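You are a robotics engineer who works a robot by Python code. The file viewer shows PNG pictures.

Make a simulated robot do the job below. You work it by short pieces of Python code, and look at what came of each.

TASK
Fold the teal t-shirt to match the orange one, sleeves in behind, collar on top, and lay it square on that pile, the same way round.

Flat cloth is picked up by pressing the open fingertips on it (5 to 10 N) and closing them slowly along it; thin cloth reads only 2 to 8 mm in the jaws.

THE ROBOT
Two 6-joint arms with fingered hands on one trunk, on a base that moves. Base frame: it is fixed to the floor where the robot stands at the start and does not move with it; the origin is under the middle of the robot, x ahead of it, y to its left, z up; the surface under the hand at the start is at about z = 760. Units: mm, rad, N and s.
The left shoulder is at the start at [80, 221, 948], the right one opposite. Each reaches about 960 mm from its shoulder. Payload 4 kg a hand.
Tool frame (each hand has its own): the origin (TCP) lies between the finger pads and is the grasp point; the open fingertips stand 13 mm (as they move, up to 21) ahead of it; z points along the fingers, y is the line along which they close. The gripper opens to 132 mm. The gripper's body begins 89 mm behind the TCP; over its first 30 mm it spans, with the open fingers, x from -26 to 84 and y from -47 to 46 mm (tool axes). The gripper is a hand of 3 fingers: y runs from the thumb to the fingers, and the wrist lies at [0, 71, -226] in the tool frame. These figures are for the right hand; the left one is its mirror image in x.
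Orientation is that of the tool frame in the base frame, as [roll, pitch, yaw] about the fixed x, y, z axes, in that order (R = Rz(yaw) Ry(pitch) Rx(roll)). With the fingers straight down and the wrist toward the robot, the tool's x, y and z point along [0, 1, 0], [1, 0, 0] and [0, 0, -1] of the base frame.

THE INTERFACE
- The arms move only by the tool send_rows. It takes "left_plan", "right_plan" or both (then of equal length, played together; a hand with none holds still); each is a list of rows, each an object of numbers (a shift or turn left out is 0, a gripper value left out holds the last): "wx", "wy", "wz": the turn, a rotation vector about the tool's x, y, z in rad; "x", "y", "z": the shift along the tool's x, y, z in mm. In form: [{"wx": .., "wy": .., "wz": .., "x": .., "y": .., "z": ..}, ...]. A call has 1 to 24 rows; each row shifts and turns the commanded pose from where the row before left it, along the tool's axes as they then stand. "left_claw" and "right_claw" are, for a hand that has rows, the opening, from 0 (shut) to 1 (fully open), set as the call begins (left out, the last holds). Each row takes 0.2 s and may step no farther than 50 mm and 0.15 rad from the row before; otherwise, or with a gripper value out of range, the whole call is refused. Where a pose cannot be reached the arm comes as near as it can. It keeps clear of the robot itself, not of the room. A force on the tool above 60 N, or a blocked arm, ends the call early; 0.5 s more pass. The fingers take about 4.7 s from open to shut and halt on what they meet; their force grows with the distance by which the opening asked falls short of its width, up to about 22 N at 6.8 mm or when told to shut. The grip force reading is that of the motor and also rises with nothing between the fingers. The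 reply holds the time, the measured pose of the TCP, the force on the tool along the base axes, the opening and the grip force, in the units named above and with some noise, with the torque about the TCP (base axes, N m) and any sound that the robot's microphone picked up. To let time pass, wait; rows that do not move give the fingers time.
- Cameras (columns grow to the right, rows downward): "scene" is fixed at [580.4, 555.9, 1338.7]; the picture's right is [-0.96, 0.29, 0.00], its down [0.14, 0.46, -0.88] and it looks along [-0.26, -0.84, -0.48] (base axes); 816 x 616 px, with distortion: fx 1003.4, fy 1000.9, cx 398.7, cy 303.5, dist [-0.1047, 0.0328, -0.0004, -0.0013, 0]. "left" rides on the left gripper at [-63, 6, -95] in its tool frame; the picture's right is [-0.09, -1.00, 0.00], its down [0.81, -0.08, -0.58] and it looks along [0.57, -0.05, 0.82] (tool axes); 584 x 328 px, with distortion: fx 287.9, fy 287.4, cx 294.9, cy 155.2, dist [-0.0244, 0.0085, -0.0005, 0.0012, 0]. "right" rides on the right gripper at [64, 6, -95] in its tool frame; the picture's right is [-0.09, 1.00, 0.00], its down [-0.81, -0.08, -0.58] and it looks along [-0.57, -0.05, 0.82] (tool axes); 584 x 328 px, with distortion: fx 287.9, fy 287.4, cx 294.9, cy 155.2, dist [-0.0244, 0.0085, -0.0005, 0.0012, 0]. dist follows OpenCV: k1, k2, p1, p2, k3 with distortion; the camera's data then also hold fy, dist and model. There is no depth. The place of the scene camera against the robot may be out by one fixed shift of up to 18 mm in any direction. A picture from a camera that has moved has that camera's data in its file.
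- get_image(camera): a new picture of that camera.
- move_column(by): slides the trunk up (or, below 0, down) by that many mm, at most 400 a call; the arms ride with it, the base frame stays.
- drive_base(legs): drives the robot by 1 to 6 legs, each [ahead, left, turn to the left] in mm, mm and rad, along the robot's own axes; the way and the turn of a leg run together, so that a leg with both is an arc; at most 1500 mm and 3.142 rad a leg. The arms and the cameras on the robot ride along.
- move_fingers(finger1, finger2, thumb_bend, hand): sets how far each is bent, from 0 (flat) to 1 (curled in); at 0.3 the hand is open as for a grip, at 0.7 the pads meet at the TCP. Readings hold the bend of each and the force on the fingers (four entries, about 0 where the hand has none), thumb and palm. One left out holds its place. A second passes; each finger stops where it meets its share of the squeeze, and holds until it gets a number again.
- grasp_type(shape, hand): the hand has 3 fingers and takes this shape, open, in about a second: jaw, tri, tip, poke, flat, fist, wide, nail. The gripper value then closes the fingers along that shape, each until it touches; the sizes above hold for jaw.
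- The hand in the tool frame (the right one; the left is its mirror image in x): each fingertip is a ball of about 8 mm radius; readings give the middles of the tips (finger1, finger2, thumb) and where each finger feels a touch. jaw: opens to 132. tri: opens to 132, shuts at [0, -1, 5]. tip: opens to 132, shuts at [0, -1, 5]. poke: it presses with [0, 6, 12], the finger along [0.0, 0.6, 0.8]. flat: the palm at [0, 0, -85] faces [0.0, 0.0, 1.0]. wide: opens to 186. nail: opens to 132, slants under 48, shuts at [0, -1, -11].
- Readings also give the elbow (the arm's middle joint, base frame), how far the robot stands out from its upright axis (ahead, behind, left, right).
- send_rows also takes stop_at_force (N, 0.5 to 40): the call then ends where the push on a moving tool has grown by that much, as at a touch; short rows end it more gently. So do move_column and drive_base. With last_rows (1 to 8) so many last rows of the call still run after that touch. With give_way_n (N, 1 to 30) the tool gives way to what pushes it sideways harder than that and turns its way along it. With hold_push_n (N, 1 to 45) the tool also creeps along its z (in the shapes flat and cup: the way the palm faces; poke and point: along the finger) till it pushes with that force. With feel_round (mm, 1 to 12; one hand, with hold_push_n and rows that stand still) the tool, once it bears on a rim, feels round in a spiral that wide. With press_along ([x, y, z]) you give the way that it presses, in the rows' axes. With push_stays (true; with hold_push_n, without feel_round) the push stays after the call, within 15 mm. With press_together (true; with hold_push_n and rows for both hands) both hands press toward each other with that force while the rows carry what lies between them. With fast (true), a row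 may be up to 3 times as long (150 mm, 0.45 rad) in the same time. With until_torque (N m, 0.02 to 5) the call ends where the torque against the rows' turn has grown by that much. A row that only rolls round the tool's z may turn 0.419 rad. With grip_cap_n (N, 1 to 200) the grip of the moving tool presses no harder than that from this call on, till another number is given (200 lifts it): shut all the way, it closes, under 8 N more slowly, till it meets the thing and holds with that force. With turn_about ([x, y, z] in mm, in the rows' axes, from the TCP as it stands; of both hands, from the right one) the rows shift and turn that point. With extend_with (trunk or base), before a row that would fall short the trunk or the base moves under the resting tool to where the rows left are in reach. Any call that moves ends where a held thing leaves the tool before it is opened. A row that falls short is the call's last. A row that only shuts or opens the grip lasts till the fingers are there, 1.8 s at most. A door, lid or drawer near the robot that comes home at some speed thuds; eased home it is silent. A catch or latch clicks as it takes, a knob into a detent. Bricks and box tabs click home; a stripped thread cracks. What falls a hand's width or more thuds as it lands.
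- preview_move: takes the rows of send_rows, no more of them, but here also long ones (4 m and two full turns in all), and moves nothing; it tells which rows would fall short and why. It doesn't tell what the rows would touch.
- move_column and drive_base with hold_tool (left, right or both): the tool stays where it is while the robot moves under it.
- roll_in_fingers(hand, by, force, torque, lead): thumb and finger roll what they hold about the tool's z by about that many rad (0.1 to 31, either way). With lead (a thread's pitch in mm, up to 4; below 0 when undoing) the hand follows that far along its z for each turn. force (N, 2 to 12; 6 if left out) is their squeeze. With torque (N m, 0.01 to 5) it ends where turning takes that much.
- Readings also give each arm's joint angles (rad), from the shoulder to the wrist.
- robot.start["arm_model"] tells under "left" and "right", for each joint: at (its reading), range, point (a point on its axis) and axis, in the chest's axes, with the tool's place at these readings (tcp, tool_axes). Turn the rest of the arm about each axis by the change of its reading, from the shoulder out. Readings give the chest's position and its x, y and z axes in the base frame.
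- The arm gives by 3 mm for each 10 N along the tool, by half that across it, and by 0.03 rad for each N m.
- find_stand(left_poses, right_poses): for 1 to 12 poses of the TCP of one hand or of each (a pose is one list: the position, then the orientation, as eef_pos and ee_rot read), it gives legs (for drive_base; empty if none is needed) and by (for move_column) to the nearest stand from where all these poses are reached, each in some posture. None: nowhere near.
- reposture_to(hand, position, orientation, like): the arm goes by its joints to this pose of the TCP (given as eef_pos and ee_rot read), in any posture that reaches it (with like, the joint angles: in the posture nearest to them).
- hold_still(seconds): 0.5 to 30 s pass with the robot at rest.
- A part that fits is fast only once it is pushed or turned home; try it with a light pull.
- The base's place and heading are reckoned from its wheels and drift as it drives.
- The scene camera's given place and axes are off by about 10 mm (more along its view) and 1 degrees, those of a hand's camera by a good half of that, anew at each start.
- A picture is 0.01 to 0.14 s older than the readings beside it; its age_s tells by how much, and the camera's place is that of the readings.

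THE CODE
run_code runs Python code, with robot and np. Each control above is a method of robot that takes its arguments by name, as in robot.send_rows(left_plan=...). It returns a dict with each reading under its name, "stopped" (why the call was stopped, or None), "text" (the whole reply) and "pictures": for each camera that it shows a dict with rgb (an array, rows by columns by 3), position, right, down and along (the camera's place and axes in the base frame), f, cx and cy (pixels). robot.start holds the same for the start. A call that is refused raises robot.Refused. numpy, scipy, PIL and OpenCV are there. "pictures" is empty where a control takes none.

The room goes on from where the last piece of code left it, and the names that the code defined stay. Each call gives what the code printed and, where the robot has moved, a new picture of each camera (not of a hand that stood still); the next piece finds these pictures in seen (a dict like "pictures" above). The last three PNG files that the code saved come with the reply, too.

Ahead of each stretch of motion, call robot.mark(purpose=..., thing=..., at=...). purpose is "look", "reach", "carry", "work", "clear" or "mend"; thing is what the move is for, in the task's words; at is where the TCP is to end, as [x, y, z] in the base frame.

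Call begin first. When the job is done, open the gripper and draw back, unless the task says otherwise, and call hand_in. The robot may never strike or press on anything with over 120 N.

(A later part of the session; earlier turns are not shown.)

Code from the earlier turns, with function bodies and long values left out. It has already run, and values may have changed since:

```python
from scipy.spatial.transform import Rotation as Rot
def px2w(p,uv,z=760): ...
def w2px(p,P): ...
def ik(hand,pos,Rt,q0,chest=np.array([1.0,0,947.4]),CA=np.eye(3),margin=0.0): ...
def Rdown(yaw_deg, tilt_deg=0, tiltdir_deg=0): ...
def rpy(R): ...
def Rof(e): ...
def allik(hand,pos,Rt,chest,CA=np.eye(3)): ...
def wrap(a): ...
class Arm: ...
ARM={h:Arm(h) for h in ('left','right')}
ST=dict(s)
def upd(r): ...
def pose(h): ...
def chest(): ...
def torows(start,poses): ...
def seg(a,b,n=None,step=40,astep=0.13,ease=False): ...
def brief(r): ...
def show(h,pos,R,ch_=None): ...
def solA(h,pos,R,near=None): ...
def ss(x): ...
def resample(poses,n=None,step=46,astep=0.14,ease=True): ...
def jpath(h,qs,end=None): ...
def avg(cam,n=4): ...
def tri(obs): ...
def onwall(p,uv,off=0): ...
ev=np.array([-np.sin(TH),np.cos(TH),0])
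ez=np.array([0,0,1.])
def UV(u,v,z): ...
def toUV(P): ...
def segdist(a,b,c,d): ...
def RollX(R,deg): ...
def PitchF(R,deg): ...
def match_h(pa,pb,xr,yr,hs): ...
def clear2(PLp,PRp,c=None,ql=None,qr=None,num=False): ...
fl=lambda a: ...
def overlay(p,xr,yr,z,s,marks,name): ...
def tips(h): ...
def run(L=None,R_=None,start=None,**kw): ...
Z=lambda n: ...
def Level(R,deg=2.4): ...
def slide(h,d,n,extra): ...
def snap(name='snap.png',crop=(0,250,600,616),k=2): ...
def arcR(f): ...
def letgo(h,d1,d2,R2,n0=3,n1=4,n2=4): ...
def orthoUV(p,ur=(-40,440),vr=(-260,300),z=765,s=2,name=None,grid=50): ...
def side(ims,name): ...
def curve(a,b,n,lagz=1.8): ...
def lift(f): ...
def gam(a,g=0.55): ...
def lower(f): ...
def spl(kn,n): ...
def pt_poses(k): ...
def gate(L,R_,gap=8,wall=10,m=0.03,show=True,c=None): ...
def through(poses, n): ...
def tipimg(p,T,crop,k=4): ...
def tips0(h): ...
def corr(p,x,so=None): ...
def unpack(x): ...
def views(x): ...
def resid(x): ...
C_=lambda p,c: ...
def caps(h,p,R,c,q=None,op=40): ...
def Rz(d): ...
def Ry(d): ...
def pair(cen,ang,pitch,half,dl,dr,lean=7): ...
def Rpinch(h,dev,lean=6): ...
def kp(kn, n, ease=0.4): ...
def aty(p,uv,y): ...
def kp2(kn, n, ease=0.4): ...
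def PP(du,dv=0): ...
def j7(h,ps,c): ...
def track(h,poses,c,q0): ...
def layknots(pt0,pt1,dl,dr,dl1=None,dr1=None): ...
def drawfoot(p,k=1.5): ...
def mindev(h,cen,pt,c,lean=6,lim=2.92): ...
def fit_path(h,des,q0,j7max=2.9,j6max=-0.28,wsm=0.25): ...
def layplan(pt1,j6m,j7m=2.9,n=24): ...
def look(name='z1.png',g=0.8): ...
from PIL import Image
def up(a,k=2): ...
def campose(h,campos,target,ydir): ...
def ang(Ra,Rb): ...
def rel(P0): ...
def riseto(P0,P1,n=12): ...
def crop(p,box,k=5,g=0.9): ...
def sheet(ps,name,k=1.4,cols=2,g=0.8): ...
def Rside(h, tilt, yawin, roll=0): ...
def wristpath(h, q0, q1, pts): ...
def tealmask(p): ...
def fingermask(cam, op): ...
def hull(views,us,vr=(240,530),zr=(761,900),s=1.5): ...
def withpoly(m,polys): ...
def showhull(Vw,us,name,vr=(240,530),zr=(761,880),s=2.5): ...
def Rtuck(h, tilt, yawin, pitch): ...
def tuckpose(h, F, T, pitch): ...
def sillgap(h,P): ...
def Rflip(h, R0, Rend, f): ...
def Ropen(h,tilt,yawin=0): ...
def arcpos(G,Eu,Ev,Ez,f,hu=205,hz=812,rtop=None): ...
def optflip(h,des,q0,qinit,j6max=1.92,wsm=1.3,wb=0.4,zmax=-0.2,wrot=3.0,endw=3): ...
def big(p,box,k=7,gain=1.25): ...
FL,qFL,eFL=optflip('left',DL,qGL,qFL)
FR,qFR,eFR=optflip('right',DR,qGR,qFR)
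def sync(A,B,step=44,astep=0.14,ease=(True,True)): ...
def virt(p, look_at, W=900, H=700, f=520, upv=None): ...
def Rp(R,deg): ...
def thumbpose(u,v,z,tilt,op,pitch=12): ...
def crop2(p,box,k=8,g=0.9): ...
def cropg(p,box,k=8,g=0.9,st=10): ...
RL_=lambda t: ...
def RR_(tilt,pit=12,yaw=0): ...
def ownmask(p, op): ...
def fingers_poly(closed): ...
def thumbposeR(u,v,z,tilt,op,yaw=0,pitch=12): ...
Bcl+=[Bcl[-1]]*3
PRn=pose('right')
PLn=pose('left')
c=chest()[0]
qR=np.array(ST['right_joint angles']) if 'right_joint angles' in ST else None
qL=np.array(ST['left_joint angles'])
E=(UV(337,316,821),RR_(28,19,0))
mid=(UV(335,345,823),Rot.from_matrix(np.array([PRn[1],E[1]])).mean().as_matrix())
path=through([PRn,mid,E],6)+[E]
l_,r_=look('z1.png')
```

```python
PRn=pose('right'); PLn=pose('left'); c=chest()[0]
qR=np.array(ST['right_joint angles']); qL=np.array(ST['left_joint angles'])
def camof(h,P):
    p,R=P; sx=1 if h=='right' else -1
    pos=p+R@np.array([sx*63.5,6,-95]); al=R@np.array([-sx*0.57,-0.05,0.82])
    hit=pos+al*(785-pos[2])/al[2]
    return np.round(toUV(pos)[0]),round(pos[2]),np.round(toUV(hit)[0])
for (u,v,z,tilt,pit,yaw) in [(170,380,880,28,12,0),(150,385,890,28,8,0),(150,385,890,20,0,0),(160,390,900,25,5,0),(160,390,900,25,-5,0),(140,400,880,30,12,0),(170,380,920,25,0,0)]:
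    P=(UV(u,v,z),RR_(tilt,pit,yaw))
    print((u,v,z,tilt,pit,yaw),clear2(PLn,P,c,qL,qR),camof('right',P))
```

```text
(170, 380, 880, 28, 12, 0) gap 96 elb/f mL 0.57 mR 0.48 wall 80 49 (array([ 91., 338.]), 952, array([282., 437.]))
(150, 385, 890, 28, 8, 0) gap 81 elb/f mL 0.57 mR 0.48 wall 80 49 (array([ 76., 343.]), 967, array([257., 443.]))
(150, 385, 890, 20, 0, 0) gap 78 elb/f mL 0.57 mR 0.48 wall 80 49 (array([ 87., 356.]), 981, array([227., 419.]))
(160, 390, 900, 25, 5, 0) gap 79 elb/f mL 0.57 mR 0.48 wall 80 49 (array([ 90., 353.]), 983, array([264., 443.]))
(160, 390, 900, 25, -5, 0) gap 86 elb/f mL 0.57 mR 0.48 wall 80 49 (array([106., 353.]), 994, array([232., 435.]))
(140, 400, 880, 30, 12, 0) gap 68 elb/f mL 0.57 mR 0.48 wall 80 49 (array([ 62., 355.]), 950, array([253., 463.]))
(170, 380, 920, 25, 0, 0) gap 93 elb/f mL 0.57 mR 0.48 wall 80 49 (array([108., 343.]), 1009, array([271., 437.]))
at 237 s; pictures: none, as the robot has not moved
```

```python
R0=PRn[1]; zt=R0[:,2]; yt=R0[:,1]
# open about the thumb-side so that the fold stays, then slide out
p0=PRn[0]
rel=[(p0+ev*1.0-ez*1.5,R0),(p0+ev*2-ez*3,R0),(p0+ev*2-ez*3,R0),(p0+ev*1-ez*2,R0),(p0-zt*3,R0),(p0-zt*10-ev*3,R0),(p0-zt*24-ev*7,R0)]
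PK=(UV(150,382,898),RR_(20,-6,0))
up=(UV(290,300,885),RR_(26,14,0))
path=rel+through([rel[-1],up,PK],10)
qs=track('right',path,c,qR)
print([round(ARM['right'].margin(q),2) for q in qs])
print([sillgap('right',P) for P in path])
print([round(clear2(PLn,P,c,qL,q,num=True)[0]) for P,q in zip(path,qs)])
print(robot.preview_move(right_plan=torows(PRn,path))['text'][:300])
robot.mark(purpose='reach',thing='teal t-shirt: left sleeve',at=[float(x) for x in PK[0]])
_=run(None,path,right_claw=0.40)
l_,r_=look('z1.png')
rA=r_
orthoUV(r_,ur=(-20,400),vr=(240,620),z=785,s=2.6,name='o1.png')
```

```text
[np.float64(0.49), np.float64(0.49), np.float64(0.49), np.float64(0.49), np.float64(0.47), np.float64(0.45), np.float64(0.41), np.float64(0.37), np.float64(0.32), np.float64(0.27), np.float64(0.22), np.float64(0.16), np.float64(0.1), np.float64(0.02), np.float64(-0.08), np.float64(-0.17), np.float64(-0.26)]
[49, 49, 49, 49, 49, 47, 46, 47, 52, 59, 69, 79, 92, 111, 135, 163, 193]
[112, 111, 111, 112, 114, 120, 132, 133, 135, 137, 140, 143, 143, 141, 141, 121, 83]
right hand would fall short: row 15, 16, 17 (row 15: joint 5 at its end (1 is at the shoulder); short by 24.0 mm and 0.052 rad; the last pose is in reach with the trunk moved by 100.0 mm; with extend_with the robot looks for a place from which the rows are in reach)
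right fingertips at the last pose
t 240.0 stopped None
left pos [676.8, 348.8, 819.7] rot [2.407, -0.241, -0.057] F [-2.0, 0.6, -4.1] open 0.0 grip 21.7 q [0.258, 0.51, 0.0, 1.154, 0.108, -1.442, -1.895]
right pos [570.6, 163.4, 891.9] rot [2.722, 0.136, 3.087] F [0.6, -0.9, 0.8] open 53.4 grip 0.0 q [-0.548, 0.442, 0.0, 1.543, -0.339, -2.011, -1.087]
['right hand out of reach, approached as far as the arm can: row 15 (row 15: joint 5 at its end (1 is at the shoulder); short by 24.0 mm and 0.052 rad)', "right joints allow a turn about the tool's z of: [0.0, -1.92]", 'stops so far: 1']
at 240 s; pictures: scene, right, z1.png, o1.png
```

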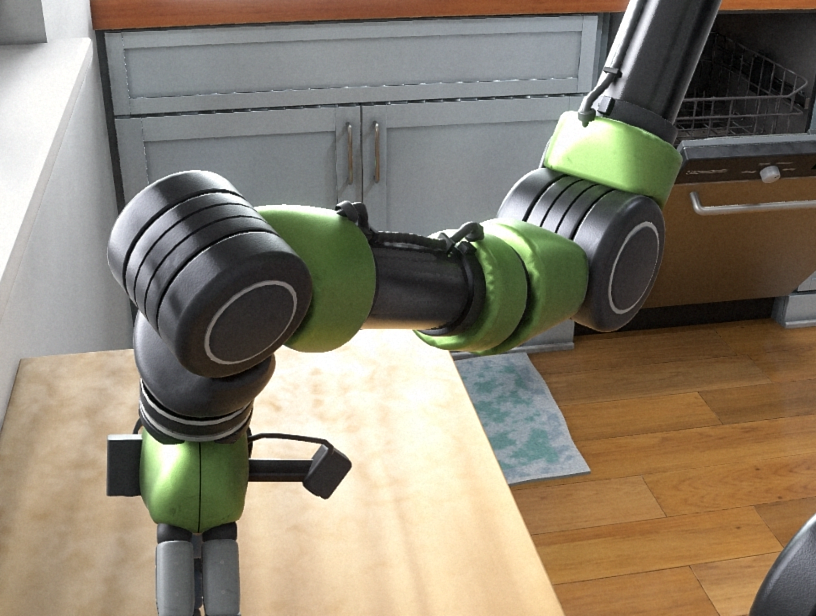

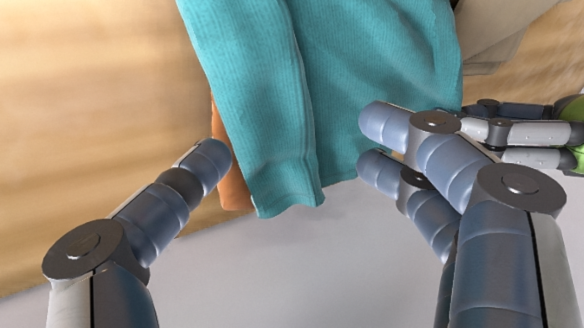

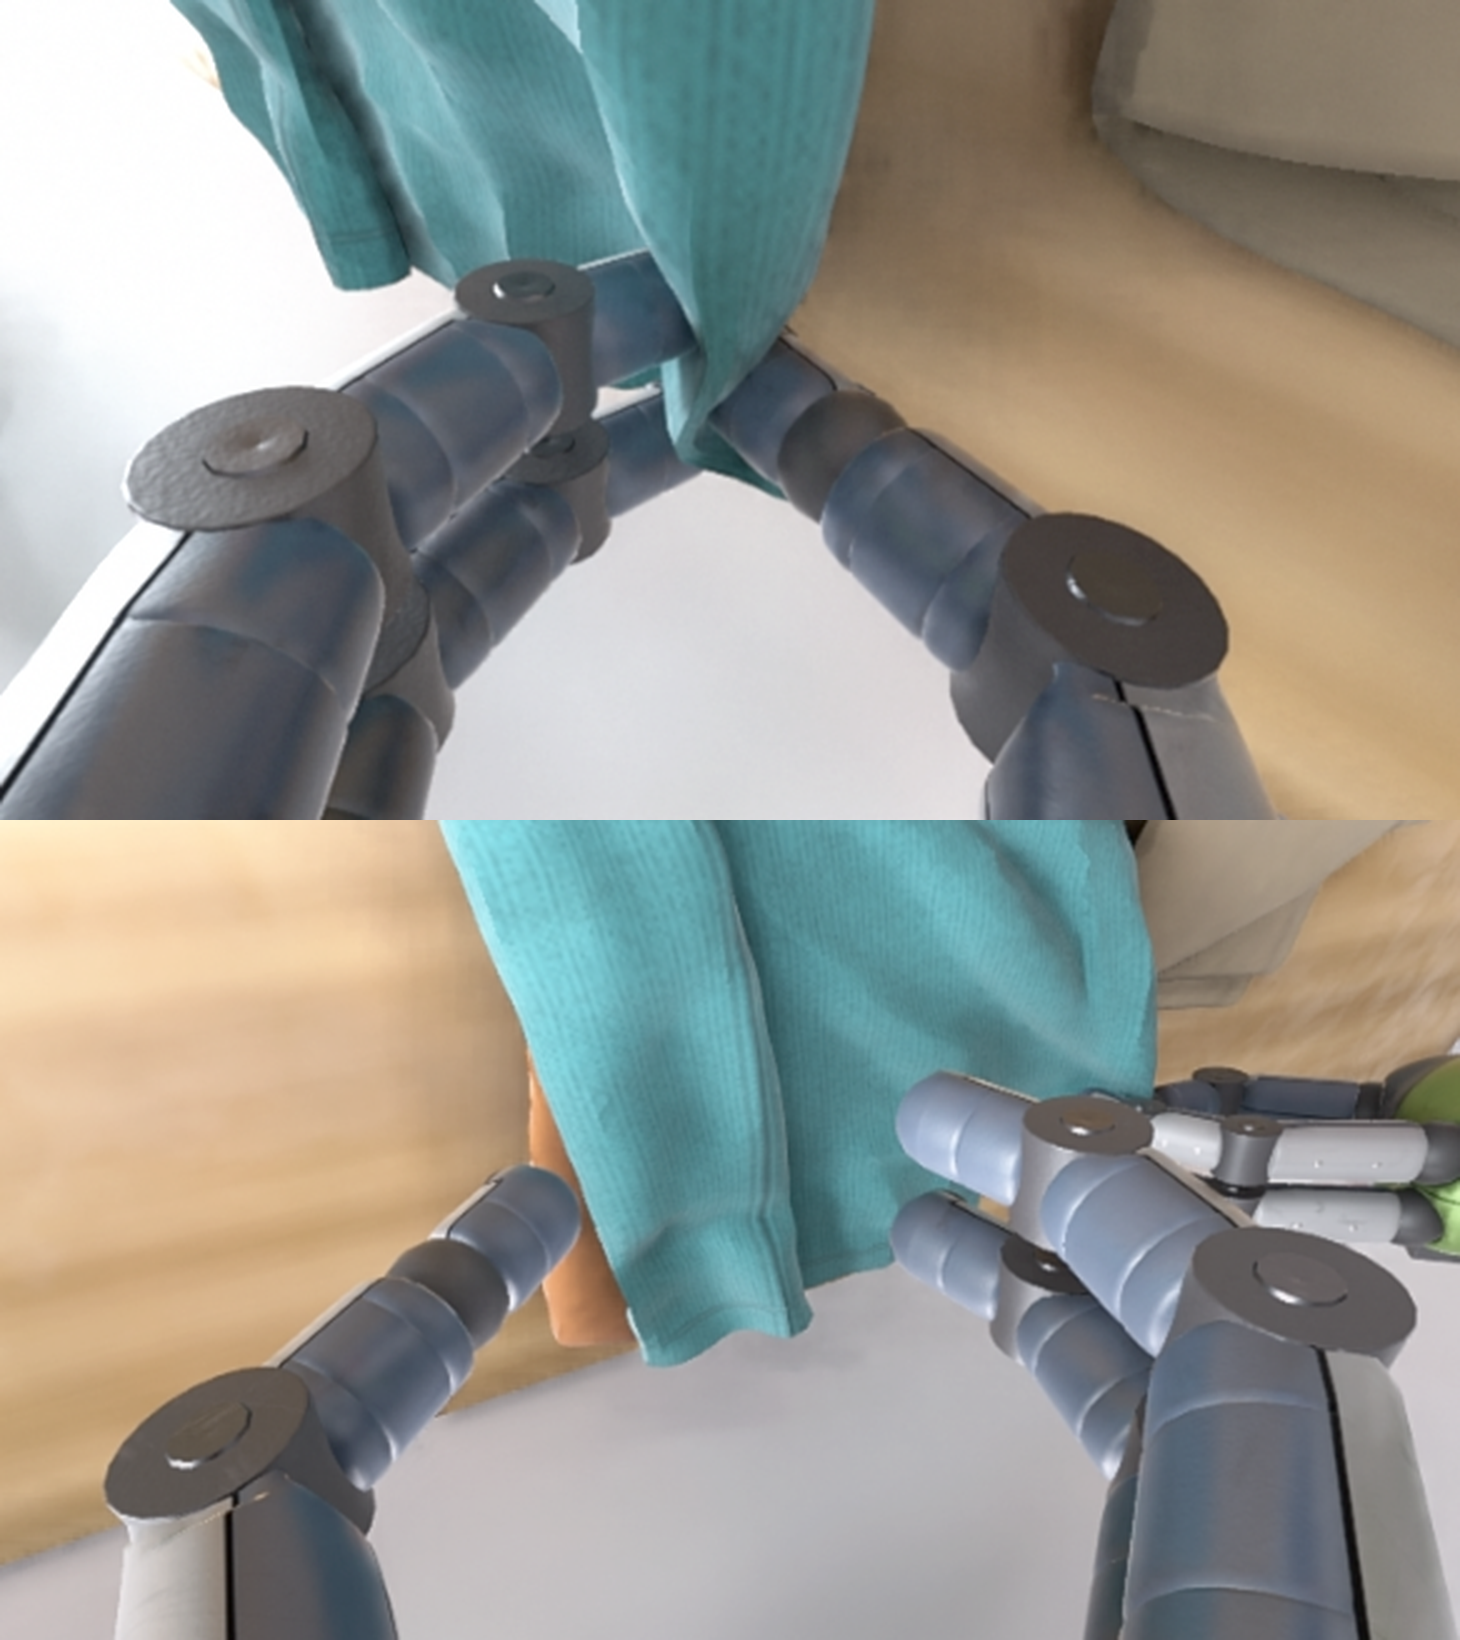

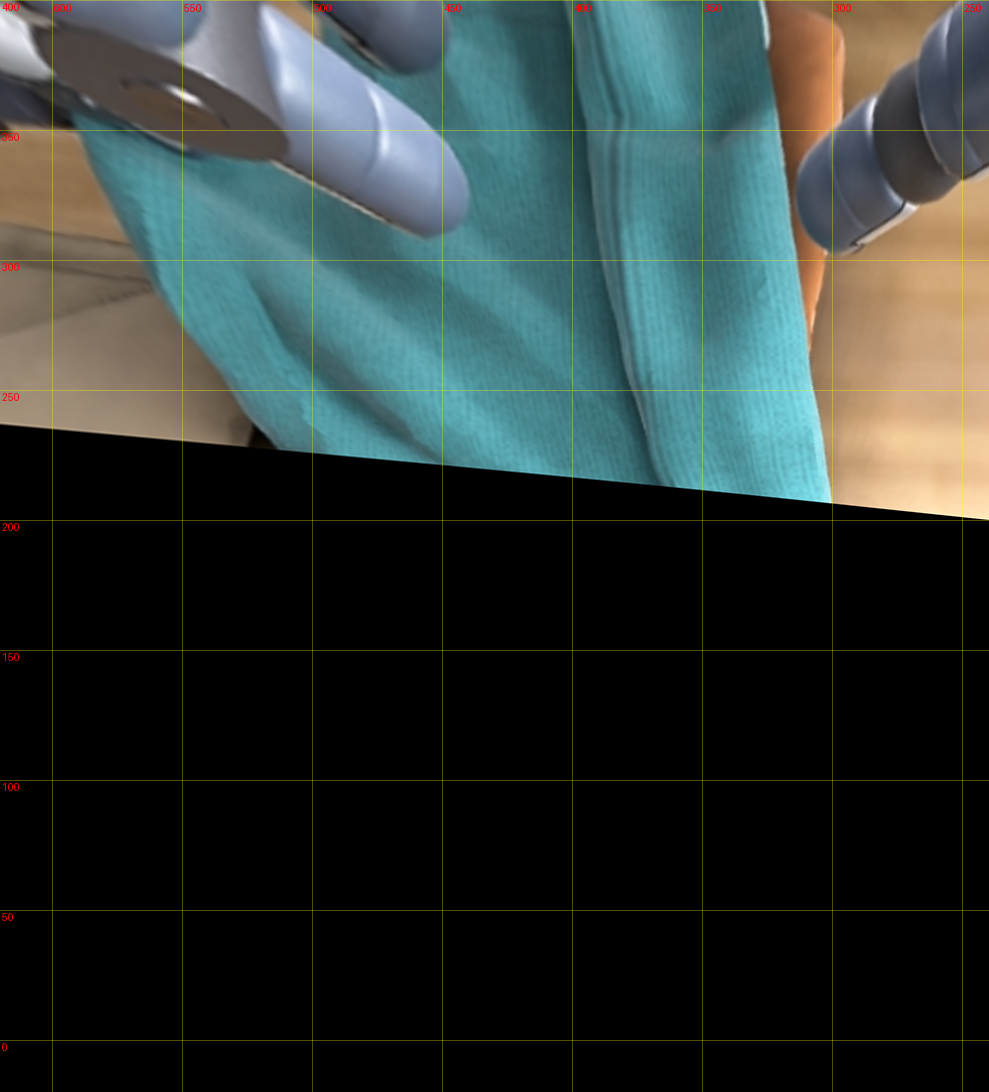

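```python
PRn=pose('right'); PLn=pose('left'); c=chest()[0]
qR=np.array(ST['right_joint angles']); qL=np.array(ST['left_joint angles'])
print(toUV(PRn[0]),PRn[0],c)
def mg(h,P,c,q0):
    q=track(h,[P],c,q0)
    return None if q is None else (round(float(ARM[h].margin(q[0])),2),round(float(q[0][3]),2),round(float(q[0][5]),2))
cand={'look':('right',(UV(140,385,880),RR_(22,5,0))),
 'slv':('right',(UV(175,455,795),RR_(35,12,0))),
 'top':('right',(UV(130,430,890),RR_(35,12,0))),
 'end':('right',(UV(115,330,800),RR_(35,12,0))),
 'shR':('right',(UV(65,315,785),RR_(30,14,0))),
 'hemL':('left',PLn),
 'hemLtop':('left',(UV(331,470,860),RL_(20))),
 'hemLend':('left',(UV(331,416,825),RL_(0))),
 'shL':('left',(UV(65,455,785),RL_(30))),
 'FLend':('left',FL[0]),'FRend':('right',FR[0])}
for dz in (0,50,100,150):
    print('dz',dz)
    for k,(h,P) in cand.items(): print('  ',k,mg(h,P,c+ez*dz,qL if h=='left' else qR))
for P,Q in zip(FL,FR): print(np.round(toUV(P[0])[0]),round(P[0][2]),np.round(P[1][:,2],2),np.round(P[1][:,1],2),'|',np.round(toUV(Q[0])[0]),round(Q[0][2]),np.round(Q[1][:,2],2),np.round(Q[1][:,1],2))
```

```text
[[242.17 324.68]] [570.6 163.4 891.9] [  11.8   85.1 1346.4]
dz 0
   look (-0.13, 1.6, -2.14)
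   slv (0.4, 1.29, -1.6)
   top (0.08, 1.7, -1.93)
   end (0.29, 1.79, -1.72)
   shR (0.24, 1.86, -1.76)
   hemL (0.57, 1.15, -1.44)
   hemLtop (0.39, 1.46, -1.61)
   hemLend (0.37, 1.32, -1.64)
   shL (0.49, 2.07, -1.49)
   FLend (0.4, 1.06, -1.6)
   FRend (0.9, 1.47, 0.69)
dz 50
   look (-0.0, 1.5, -2.01)
   slv (0.55, 1.12, -1.46)
   top (0.21, 1.6, -1.8)
   end (0.43, 1.65, -1.58)
   shR (0.38, 1.72, -1.62)
   hemL (0.73, 0.97, -1.28)
   hemLtop (0.52, 1.35, -1.48)
   hemLend (0.48, 1.17, -1.53)
   shL (0.64, 1.93, -1.35)
   FLend (0.42, 0.81, -1.58)
   FRend (1.09, 1.3, 0.65)
dz 100
   look (0.13, 1.37, -1.88)
   slv (0.72, 0.91, -1.29)
   top (0.35, 1.47, -1.66)
   end (0.57, 1.49, -1.43)
   shR (0.52, 1.56, -1.48)
   hemL (0.68, 0.71, -1.09)
   hemLtop (0.66, 1.2, -1.35)
   hemLend (0.6, 0.98, -1.41)
   shL (0.8, 1.77, -1.21)
   FLend None
   FRend (0.83, 1.09, 0.63)
dz 150
   look (0.28, 1.22, -1.73)
   slv (0.51, 0.55, -1.05)
   top (0.49, 1.32, -1.52)
   end (0.72, 1.31, -1.28)
   shR (0.67, 1.37, -1.34)
   hemL None
   hemLtop (0.81, 1.01, -1.19)
   hemLend (0.66, 0.7, -1.26)
   shL (0.9, 1.59, -1.06)
   FLend None
   FRend (0.49, 0.79, 0.66)
[329. 478.] 842 [ 0.38 -0.61 -0.7 ] [-0.04  0.74 -0.67] | [332. 306.] 842 [ 0.59  0.36 -0.72] [-0.18 -0.81 -0.56]
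[324. 478.] 859 [ 0.44 -0.62 -0.65] [ 0.05  0.74 -0.67] | [328. 305.] 859 [ 0.63  0.4  -0.66] [-0.08 -0.81 -0.58]
[318. 478.] 875 [ 0.5  -0.63 -0.6 ] [ 0.14  0.74 -0.66] | [321. 305.] 875 [ 0.67  0.45 -0.59] [ 0.02 -0.81 -0.59]
[309. 478.] 889 [ 0.55 -0.63 -0.55] [ 0.22  0.74 -0.64] | [312. 305.] 891 [ 0.7   0.49 -0.52] [ 0.13 -0.8  -0.59]
[298. 478.] 903 [ 0.59 -0.64 -0.49] [ 0.3   0.74 -0.6 ] | [301. 305.] 905 [ 0.71  0.54 -0.45] [ 0.24 -0.78 -0.57]
[286. 479.] 915 [ 0.63 -0.64 -0.44] [ 0.38  0.75 -0.55] | [289. 305.] 917 [ 0.71  0.59 -0.37] [ 0.35 -0.76 -0.54]
[272. 479.] 926 [ 0.66 -0.64 -0.39] [ 0.44  0.75 -0.48] | [274. 304.] 928 [ 0.7   0.64 -0.31] [ 0.45 -0.74 -0.5 ]
[256. 479.] 934 [ 0.7  -0.63 -0.34] [ 0.5   0.77 -0.41] | [259. 304.] 937 [ 0.68  0.69 -0.25] [ 0.56 -0.7  -0.44]
[240. 479.] 941 [ 0.73 -0.62 -0.29] [ 0.54  0.78 -0.32] | [242. 304.] 944 [ 0.64  0.74 -0.21] [ 0.65 -0.66 -0.37]
[222. 479.] 945 [ 0.76 -0.6  -0.25] [ 0.56  0.8  -0.22] | [224. 304.] 948 [ 0.59  0.79 -0.18] [ 0.74 -0.61 -0.28]
[205. 480.] 947 [ 0.78 -0.58 -0.22] [ 0.57  0.81 -0.11] | [206. 304.] 951 [ 0.53  0.83 -0.16] [ 0.82 -0.55 -0.18]
[187. 480.] 947 [ 0.81 -0.55 -0.2 ] [0.56 0.83 0.01] | [187. 303.] 950 [ 0.47  0.87 -0.16] [ 0.88 -0.48 -0.07]
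[169. 480.] 944 [ 0.84 -0.52 -0.18] [0.54 0.83 0.15] | [168. 303.] 947 [ 0.4   0.9  -0.16] [ 0.92 -0.4   0.05]
[151. 480.] 938 [ 0.85 -0.49 -0.17] [0.52 0.8  0.29] | [150. 303.] 942 [ 0.34  0.93 -0.16] [ 0.93 -0.31  0.17]
[134. 480.] 931 [ 0.86 -0.49 -0.16] [0.5  0.75 0.44] | [133. 303.] 934 [ 0.28  0.94 -0.17] [ 0.93 -0.23  0.28]
[119. 480.] 921 [ 0.85 -0.5  -0.15] [0.49 0.66 0.58] | [117. 303.] 924 [ 0.23  0.95 -0.19] [ 0.91 -0.14  0.4 ]
[104. 481.] 909 [ 0.83 -0.53 -0.16] [0.47 0.53 0.7 ] | [102. 302.] 912 [ 0.19  0.96 -0.22] [ 0.86 -0.06  0.5 ]
[ 92. 481.] 895 [ 0.79 -0.58 -0.18] [0.46 0.37 0.8 ] | [ 89. 302.] 898 [ 0.16  0.95 -0.27] [0.81 0.03 0.59]
[ 81. 481.] 880 [ 0.73 -0.65 -0.23] [0.45 0.2  0.87] | [ 78. 302.] 882 [ 0.13  0.93 -0.34] [0.74 0.14 0.66]
[ 73. 481.] 863 [ 0.64 -0.7  -0.31] [0.44 0.01 0.9 ] | [ 69. 302.] 865 [ 0.1   0.9  -0.42] [0.67 0.25 0.7 ]
[ 66. 481.] 845 [ 0.53 -0.74 -0.41] [ 0.43 -0.18  0.89] | [ 63. 302.] 847 [ 0.09  0.85 -0.51] [0.6  0.37 0.71]
[ 62. 482.] 826 [ 0.42 -0.75 -0.51] [ 0.41 -0.35  0.84] | [ 58. 301.] 827 [ 0.09  0.79 -0.6 ] [0.52 0.48 0.71]
[ 61. 482.] 807 [ 0.31 -0.72 -0.62] [ 0.37 -0.51  0.78] | [ 57. 301.] 808 [ 0.1   0.72 -0.68] [0.45 0.58 0.68]
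[ 62. 482.] 788 [ 0.21 -0.67 -0.71] [ 0.31 -0.65  0.7 ] | [ 58. 301.] 788 [ 0.13  0.65 -0.75] [0.38 0.67 0.64]
at 240 s; pictures: none, as the robot has not moved
```

```python
PK=(UV(128,388,868),RR_(24,6,0))
robot.mark(purpose='reach',thing='teal t-shirt: left sleeve',at=[float(x) for x in PK[0]])
_=brief(robot.move_column(by=85,hold_tool='both'))
PRn=pose('right'); PLn=pose('left'); c=chest()[0]
qR=np.array(ST['right_joint angles']); qL=np.array(ST['left_joint angles'])
path=seg(PRn,PK,n=6,ease=True)
qs=track('right',path,c,qR)
print([round(float(ARM['right'].margin(q)),2) for q in qs])
print([round(clear2(PLn,P,c,qL,q,num=True)[0]) for P,q in zip(path,qs)])
pv=robot.preview_move(right_plan=torows(PRn,path))['text']; print(pv[:300])
if 'fall short' not in pv.split('\n')[0] or 'no row' in pv:
    _=run(None,path)
l_,r_=look('z1.png')
rB=r_
orthoUV(r_,ur=(-20,400),vr=(240,620),z=785,s=2.6,name='o1.png')
```

```text
t 241.8 stopped None
left pos [676.5, 349.0, 818.8] rot [2.407, -0.241, -0.057] F [-2.5, 0.8, -4.3] open 0.0 grip 22.5 q [0.258, 0.562, 0.0, 0.815, 0.119, -1.157, -1.93]
right pos [569.4, 163.1, 890.8] rot [2.722, 0.129, 3.088] F [1.4, 0.0, 0.7] open 53.4 grip 0.1 q [-0.548, 0.396, 0.0, 1.36, -0.311, -1.799, -1.012]
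['stops so far: 1']
[0.2, 0.18, 0.17, 0.15, 0.14, 0.14]
[140, 140, 118, 96, 78, 66]
every row is in reach
right fingertips at the last pose, as now bent (base frame): [[452.0, 271.0, 877.0], [476.0, 269.0, 879.0], [463.0, 205.0, 851.0]]
t 243.7 stopped None
left pos [676.7, 348.9, 819.4] rot [2.409, -0.241, -0.057] F [-2.6, 0.9, -4.3] open 0.0 grip 21.8 q [0.258, 0.562, 0.0, 0.815, 0.117, -1.159, -1.929]
right pos [463.3, 236.6, 868.1] rot [2.722, 0.11, 3.084] F [1.6, -0.7, 0.2] open 53.4 grip 0.0 q [-0.785, 0.295, 0.0, 1.445, -0.278, -1.868, -0.773]
["right joints allow a turn about the tool's z of: [0.524, -2.094]", 'stops so far: 1']
at 244 s; pictures: scene, right, z1.png, o1.png
```

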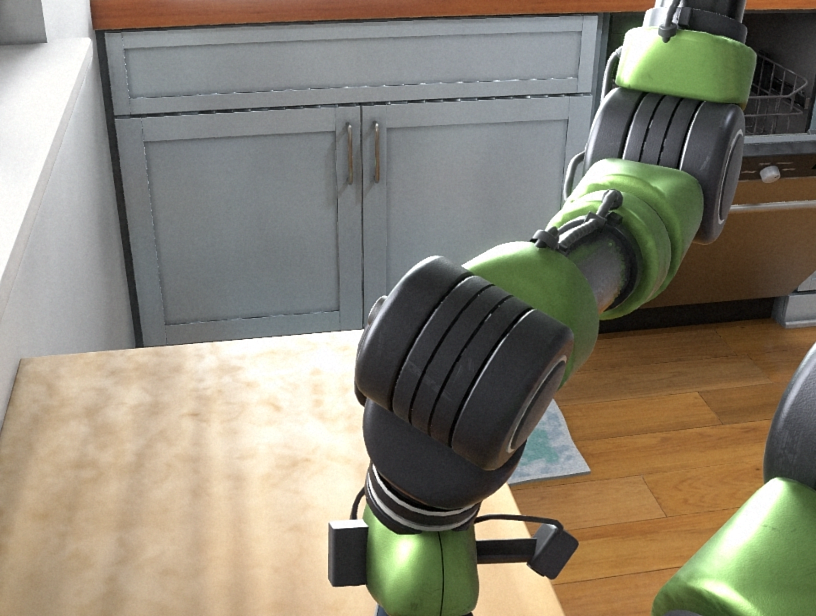

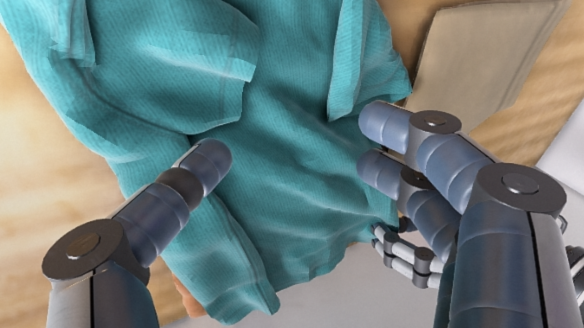

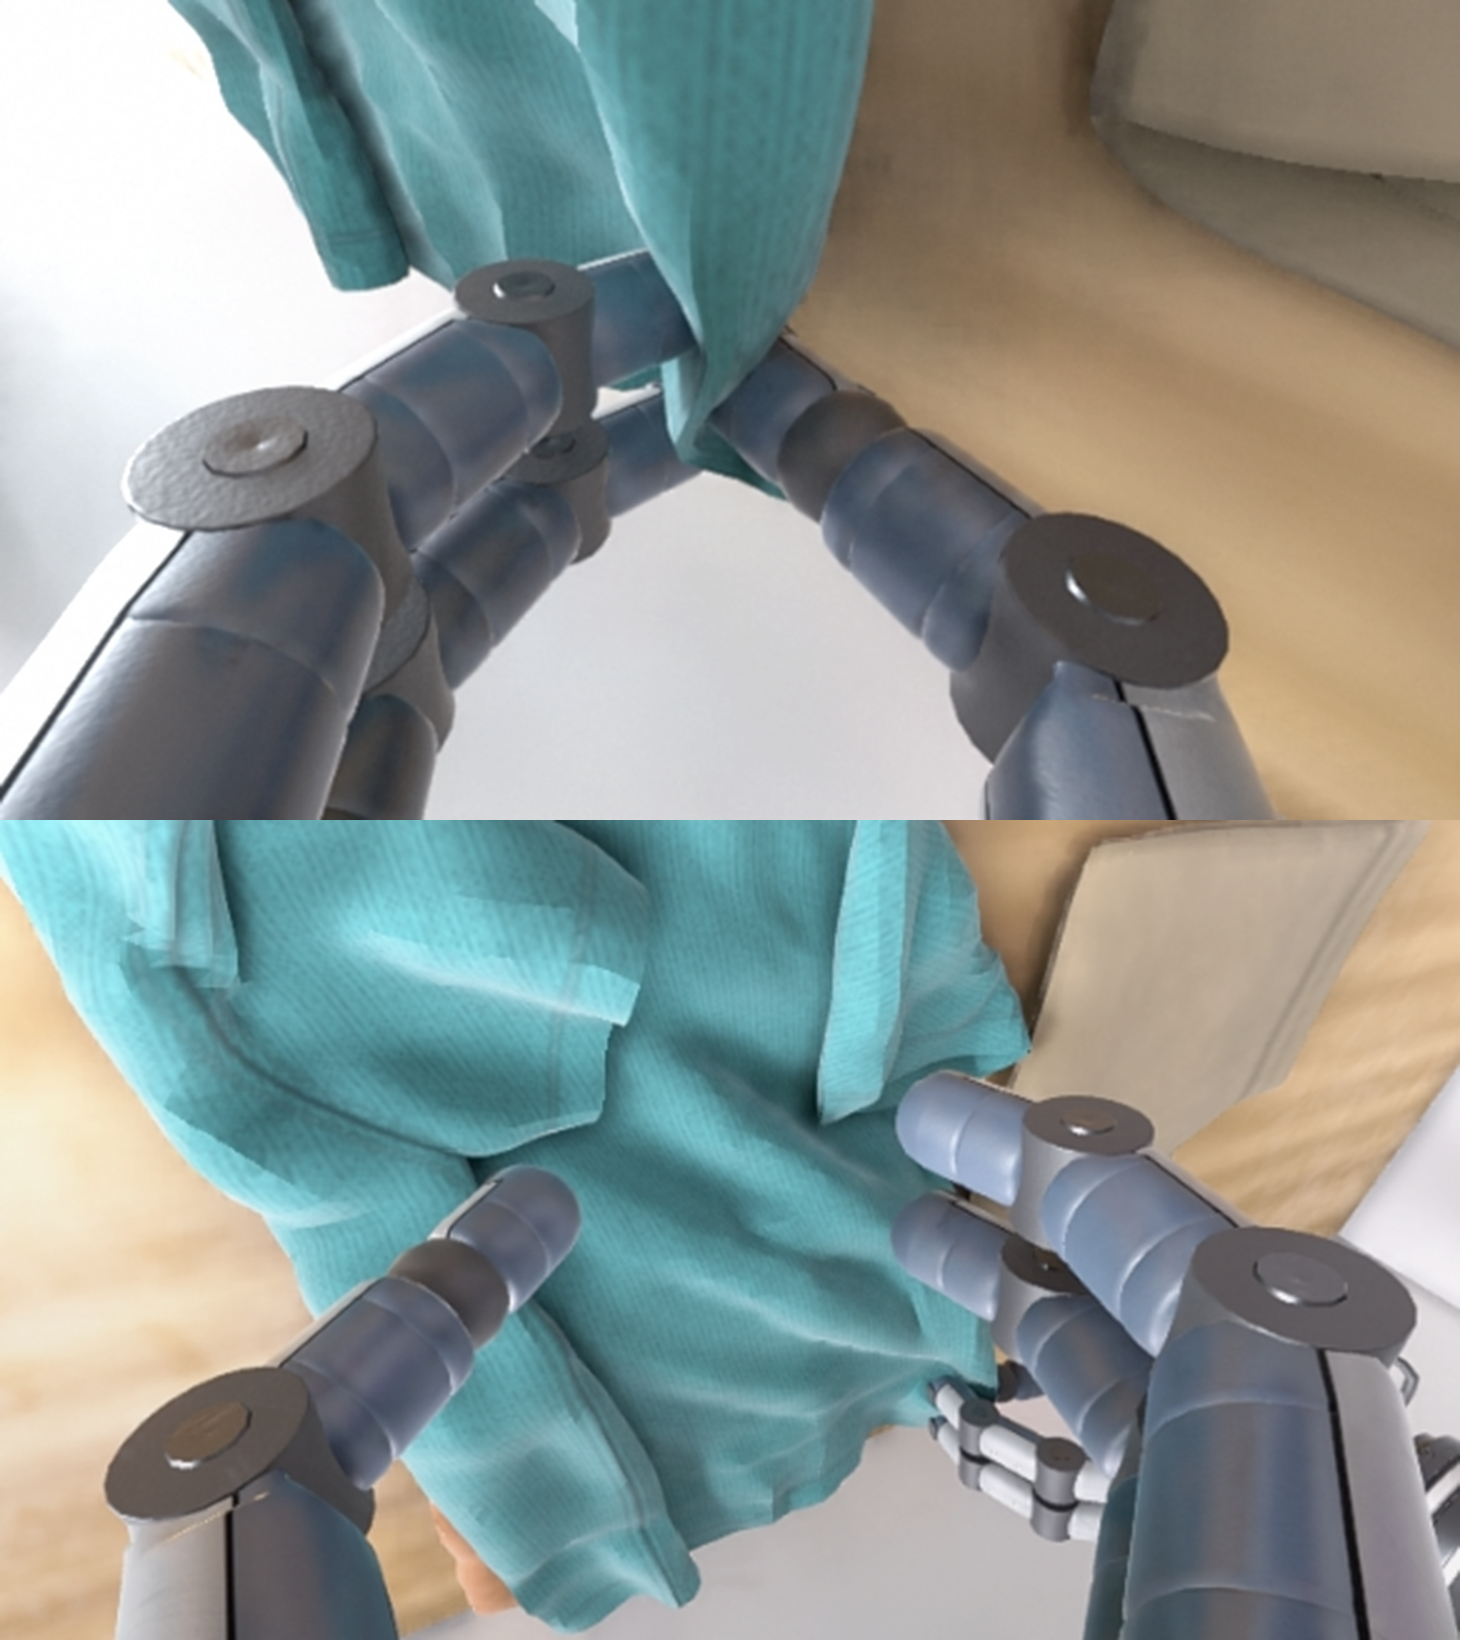

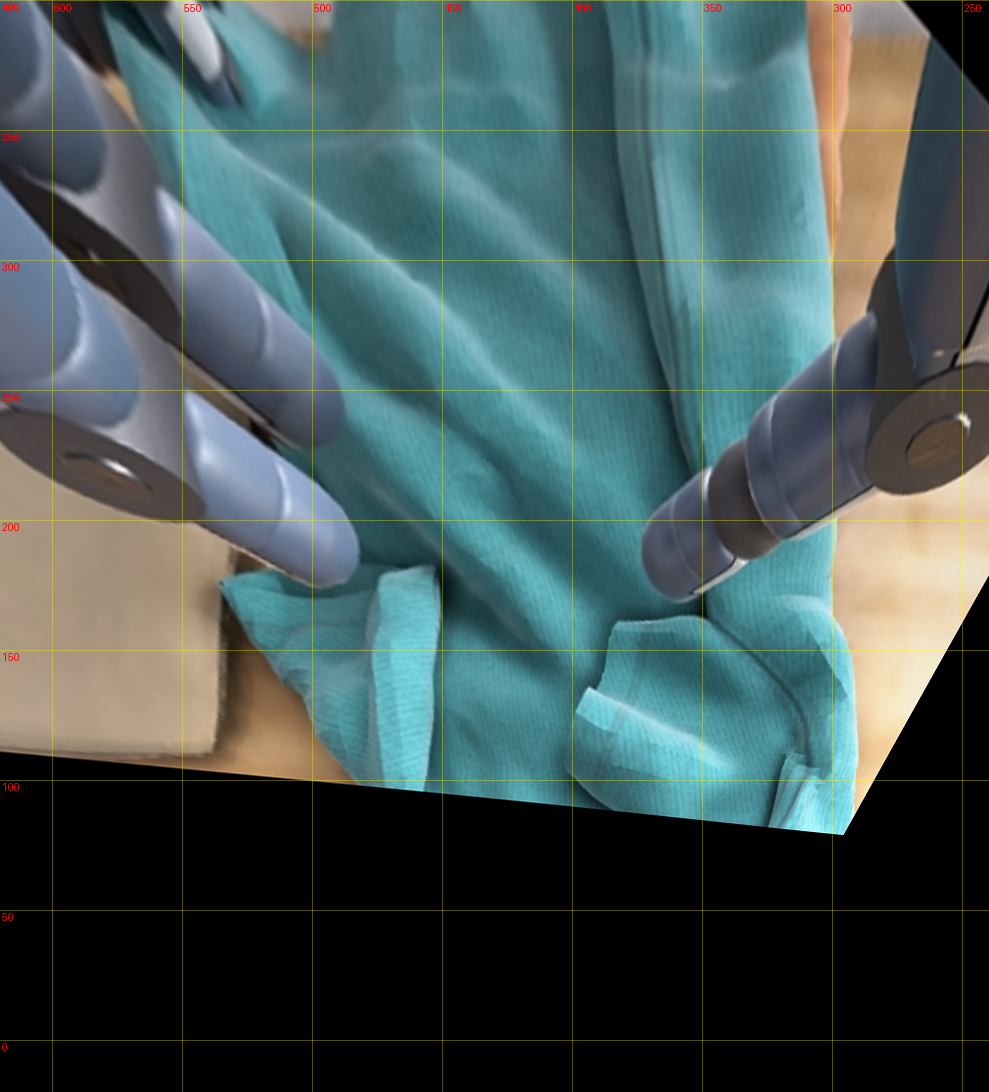

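```python
rB8=avg('right',10)
I=cropg(rB8,(300,0,440,150),k=9,g=1.0,st=10)
I.save('v.png')
for nm,uv in dict(tip=(329,120),tip2=(352,113),top=(342,0),top2=(362,0),under=(411,92),edge=(377,0),notch=(398,62)).items():
    print(nm,[tuple(np.round(toUV(px2w(rB8,[uv],z)[0])[0])) for z in (765,780,795,810)])
```

```text
tip [(np.float64(197.0), np.float64(466.0)), (np.float64(185.0), np.float64(457.0)), (np.float64(174.0), np.float64(448.0)), (np.float64(162.0), np.float64(438.0))]
tip2 [(np.float64(196.0), np.float64(490.0)), (np.float64(185.0), np.float64(479.0)), (np.float64(173.0), np.float64(468.0)), (np.float64(162.0), np.float64(456.0))]
top [(np.float64(101.0), np.float64(470.0)), (np.float64(97.0), np.float64(460.0)), (np.float64(94.0), np.float64(451.0)), (np.float64(90.0), np.float64(441.0))]
top2 [(np.float64(102.0), np.float64(486.0)), (np.float64(99.0), np.float64(475.0)), (np.float64(95.0), np.float64(465.0)), (np.float64(91.0), np.float64(454.0))]
under [(np.float64(190.0), np.float64(557.0)), (np.float64(179.0), np.float64(540.0)), (np.float64(168.0), np.float64(524.0)), (np.float64(157.0), np.float64(507.0))]
edge [(np.float64(104.0), np.float64(499.0)), (np.float64(100.0), np.float64(487.0)), (np.float64(96.0), np.float64(475.0)), (np.float64(92.0), np.float64(463.0))]
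notch [(np.float64(156.0), np.float64(532.0)), (np.float64(148.0), np.float64(517.0)), (np.float64(139.0), np.float64(503.0)), (np.float64(131.0), np.float64(488.0))]
at 244 s; pictures: v.png
```

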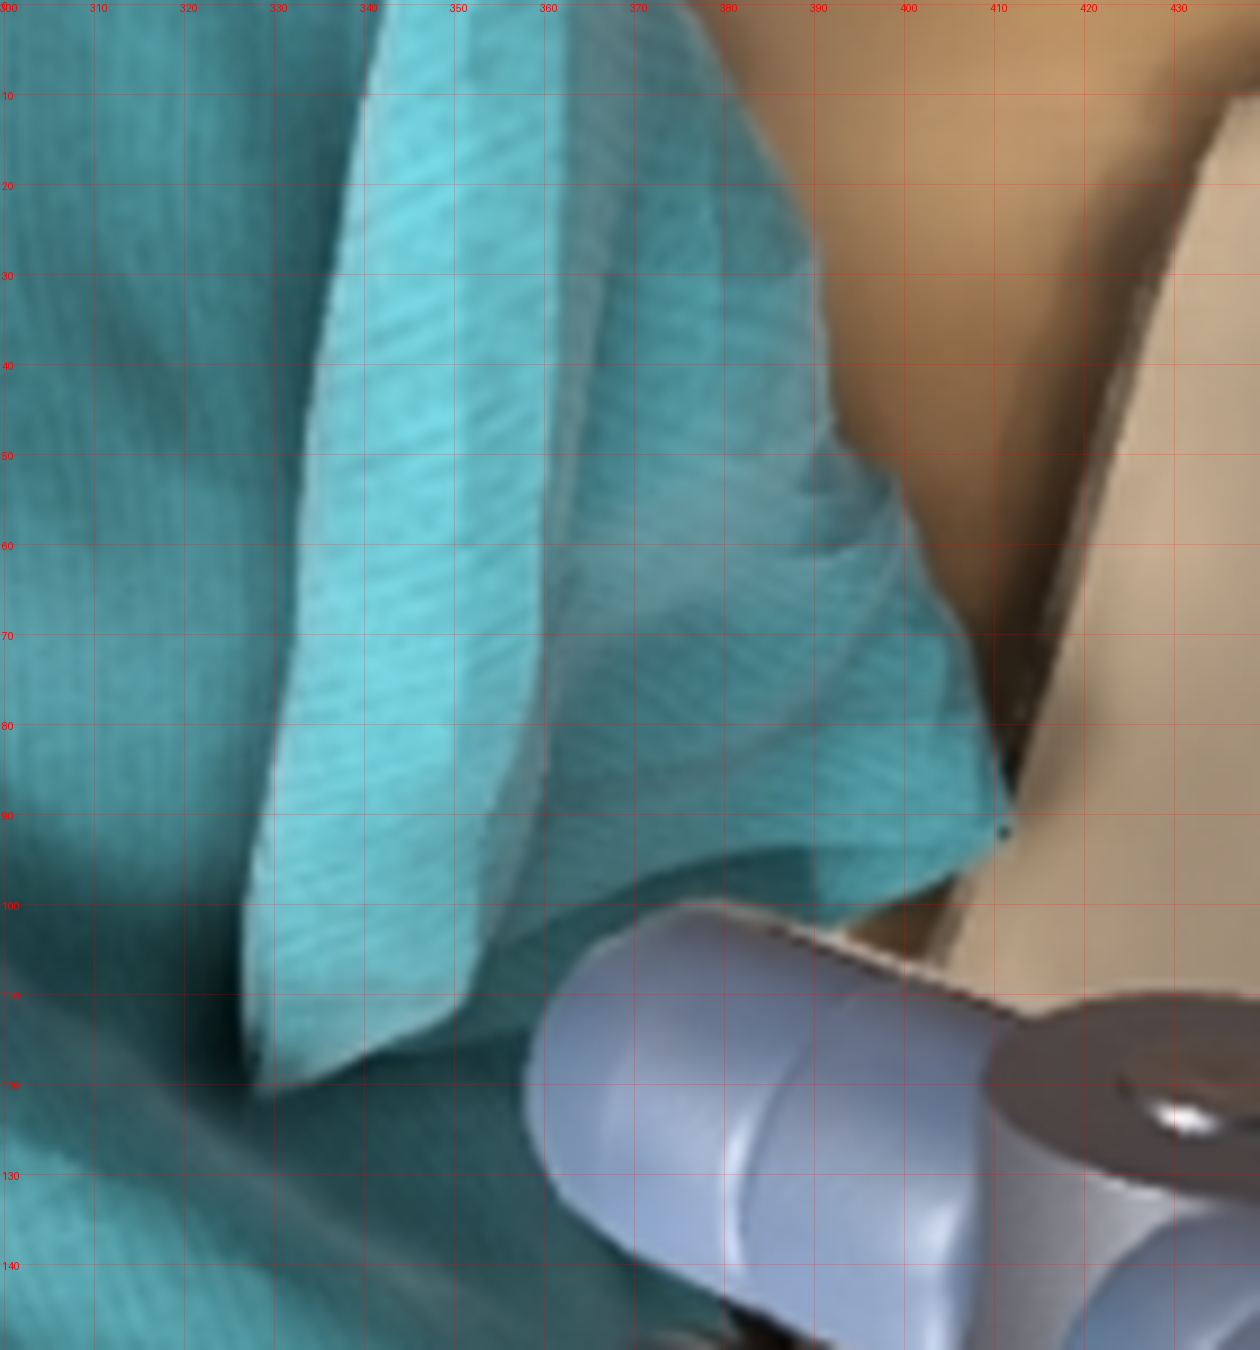

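```python
PRn=pose('right'); PLn=pose('left'); c=chest()[0]
qR=np.array(ST['right_joint angles']); qL=np.array(ST['left_joint angles'])
def c2(PL_,PR_):
    ql=track('left',[PL_],c,qL); qr=track('right',[PR_],c,qR)
    if ql is None or qr is None: return ('unreach',ql is None,qr is None)
    return clear2(PL_,PR_,c,ql[0],qr[0])+' | mL %.2f mR %.2f'%(ARM['left'].margin(ql[0]),ARM['right'].margin(qr[0]))
for yaw in (0,-15):
  for tilt in (20,35):
    P=thumbposeR(155,440,787,tilt,40,yaw,12)
    print('pinch',yaw,tilt,np.round(toUV(P[0])[0]),c2(PLn,P))
for tl in (10,0):
  for yaw in (-15,-30):
    print('top',tl,yaw,c2((UV(331,470,858),RL_(tl)),(UV(118,445,880),RR_(30,12,yaw))))
for tl in (0,-15,-30,-40):
  for yaw,tr in ((-30,40),(-55,40),(-55,30)):
    print('end',tl,yaw,tr,c2((UV(331,420,828),RL_(tl)),(UV(108,345,805),RR_(tr,12,yaw))))
```

```text
pinch 0 20 [154. 465.] gap -12 elb/wr mL 0.78 mR 0.43 wall 81 259 | mL 0.78 mR 0.43
pinch 0 35 [154. 461.] gap 44 elb/wr mL 0.78 mR 0.55 wall 81 243 | mL 0.78 mR 0.55
pinch -15 20 [160. 465.] gap -18 elb/wr mL 0.78 mR 0.41 wall 81 252 | mL 0.78 mR 0.41
pinch -15 35 [159. 460.] gap 29 elb/wr mL 0.78 mR 0.51 wall 81 255 | mL 0.78 mR 0.51
top 10 -15 gap -74 elb/wr mL 0.58 mR 0.18 wall 86 285 | mL 0.58 mR 0.18
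top 10 -30 gap -92 elb/wr mL 0.58 mR 0.13 wall 86 293 | mL 0.58 mR 0.13
top 0 -15 gap -91 elb/wr mL 0.54 mR 0.18 wall 86 285 | mL 0.54 mR 0.18
top 0 -30 gap -104 elb/wr mL 0.54 mR 0.13 wall 86 293 | mL 0.54 mR 0.13
end 0 -30 40 gap -6 elb/wr mL 0.56 mR 0.47 wall 86 287 | mL 0.56 mR 0.47
end 0 -55 40 gap -33 elb/wr mL 0.56 mR 0.37 wall 86 288 | mL 0.56 mR 0.37
end 0 -55 30 gap -69 elb/wr mL 0.56 mR 0.20 wall 86 287 | mL 0.56 mR 0.20
end -15 -30 40 gap -25 elb/wr mL 0.46 mR 0.47 wall 59 287 | mL 0.46 mR 0.47
end -15 -55 40 gap -37 elb/wr mL 0.46 mR 0.37 wall 59 288 | mL 0.46 mR 0.37
end -15 -55 30 gap -66 elb/wr mL 0.46 mR 0.20 wall 59 287 | mL 0.46 mR 0.20
end -30 -30 40 ('unreach', True, False)
end -30 -55 40 ('unreach', True, False)
end -30 -55 30 ('unreach', True, False)
end -40 -30 40 ('unreach', True, False)
end -40 -55 40 ('unreach', True, False)
end -40 -55 30 ('unreach', True, False)
at 244 s; pictures: none, as the robot has not moved
```

```python
def RLp(t,p): return Rp(Rside('left',t,0,180),p)
for yaw in (10,0):
  for tilt in (40,48):
    P=thumbposeR(155,440,787,tilt,40,yaw,12)
    print('pinch',yaw,tilt,np.round(toUV(P[0])[0]),c2(PLn,P))
for tl in (25,15):
  for yaw,tr in ((0,60),(-15,65),(-15,75)):
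    print('top',tl,yaw,tr,c2((UV(331,470,858),RLp(tl,16)),(UV(122,440,878),RR_(tr,12,yaw))))
for tl in (0,-15,-25):
  for yaw,tr in ((-20,58),(-35,58),(-50,58)):
    print('end',tl,yaw,tr,c2((UV(331,422,828),RLp(tl,22)),(UV(108,345,810),RR_(tr,12,yaw))))
```

```text
pinch 10 40 [151. 458.] gap 75 elb/wr mL 0.78 mR 0.64 wall 81 226 | mL 0.78 mR 0.64
pinch 10 48 [151. 455.] gap 107 cam/f mL 0.78 mR 0.74 wall 81 217 | mL 0.78 mR 0.74
pinch 0 40 [154. 459.] gap 65 elb/wr mL 0.78 mR 0.61 wall 81 238 | mL 0.78 mR 0.61
pinch 0 48 [154. 455.] gap 98 elb/wr mL 0.78 mR 0.73 wall 81 231 | mL 0.78 mR 0.73
top 25 0 60 gap 68 elb/f mL 0.67 mR 0.75 wall 89 233 | mL 0.67 mR 0.75
top 25 -15 65 gap 67 elb/f mL 0.67 mR 0.87 wall 89 261 | mL 0.67 mR 0.87
top 25 -15 75 gap 76 elb/f mL 0.67 mR 1.03 wall 89 257 | mL 0.67 mR 1.03
top 15 0 60 gap 57 elb/wr mL 0.63 mR 0.75 wall 89 233 | mL 0.63 mR 0.75
top 15 -15 65 gap 52 elb/wr mL 0.63 mR 0.87 wall 89 261 | mL 0.63 mR 0.87
top 15 -15 75 gap 68 elb/f mL 0.63 mR 1.03 wall 89 257 | mL 0.63 mR 1.03
end 0 -20 58 gap 70 elb/wr mL 0.64 mR 0.90 wall 87 278 | mL 0.64 mR 0.90
end 0 -35 58 gap 47 elb/wr mL 0.64 mR 0.86 wall 87 294 | mL 0.64 mR 0.86
end 0 -50 58 gap 24 elb/wr mL 0.64 mR 0.77 wall 87 290 | mL 0.64 mR 0.77
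end -15 -20 58 gap 41 elb/wr mL 0.50 mR 0.90 wall 82 278 | mL 0.50 mR 0.90
end -15 -35 58 gap 25 elb/wr mL 0.50 mR 0.86 wall 82 294 | mL 0.50 mR 0.86
end -15 -50 58 gap 11 elb/wr mL 0.50 mR 0.77 wall 82 290 | mL 0.50 mR 0.77
end -25 -20 58 gap 30 elb/wr mL 0.42 mR 0.90 wall 64 278 | mL 0.42 mR 0.90
end -25 -35 58 gap 23 elb/wr mL 0.42 mR 0.86 wall 64 294 | mL 0.42 mR 0.86
end -25 -50 58 gap 18 elb/wr mL 0.42 mR 0.77 wall 64 290 | mL 0.42 mR 0.77
at 244 s; pictures: none, as the robot has not moved
```

```python
PA=thumbposeR(142,408,822,40,53,3,10)
print(np.round(toUV(PA[0])[0]),PA[0],c2(PLn,PA))
path=seg(PRn,PA,n=4,ease=True)
robot.mark(purpose='reach',thing='teal t-shirt: left sleeve',at=[float(x) for x in PA[0]])
_=run(None,path)
rC=avg('right',10)
Image.fromarray(gam(rC['rgb'],0.9)).resize((1752,984),Image.LANCZOS).save('z1.png')
cropg(rC,(200,0,440,180),k=6,g=1.0,st=10).save('v.png')
```

```text
[140. 432.] [478.43 279.11 848.27] gap 86 elb/wr mL 0.78 mR 0.45 wall 81 231 | mL 0.78 mR 0.45
t 245.1 stopped None
left pos [676.6, 348.9, 819.4] rot [2.407, -0.241, -0.057] F [-2.4, 0.8, -4.4] open 0.0 grip 22.0 q [0.258, 0.562, 0.0, 0.817, 0.117, -1.159, -1.929]
right pos [478.6, 279.3, 848.4] rot [2.436, 0.129, 2.989] F [-0.4, -0.3, 0.8] open 53.4 grip 0.1 q [-0.757, 0.258, 0.0, 1.388, -0.099, -1.559, -0.661]
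["right joints allow a turn about the tool's z of: [3.84, -1.92]", 'stops so far: 1']
at 245 s; pictures: scene, right, z1.png, v.png
```

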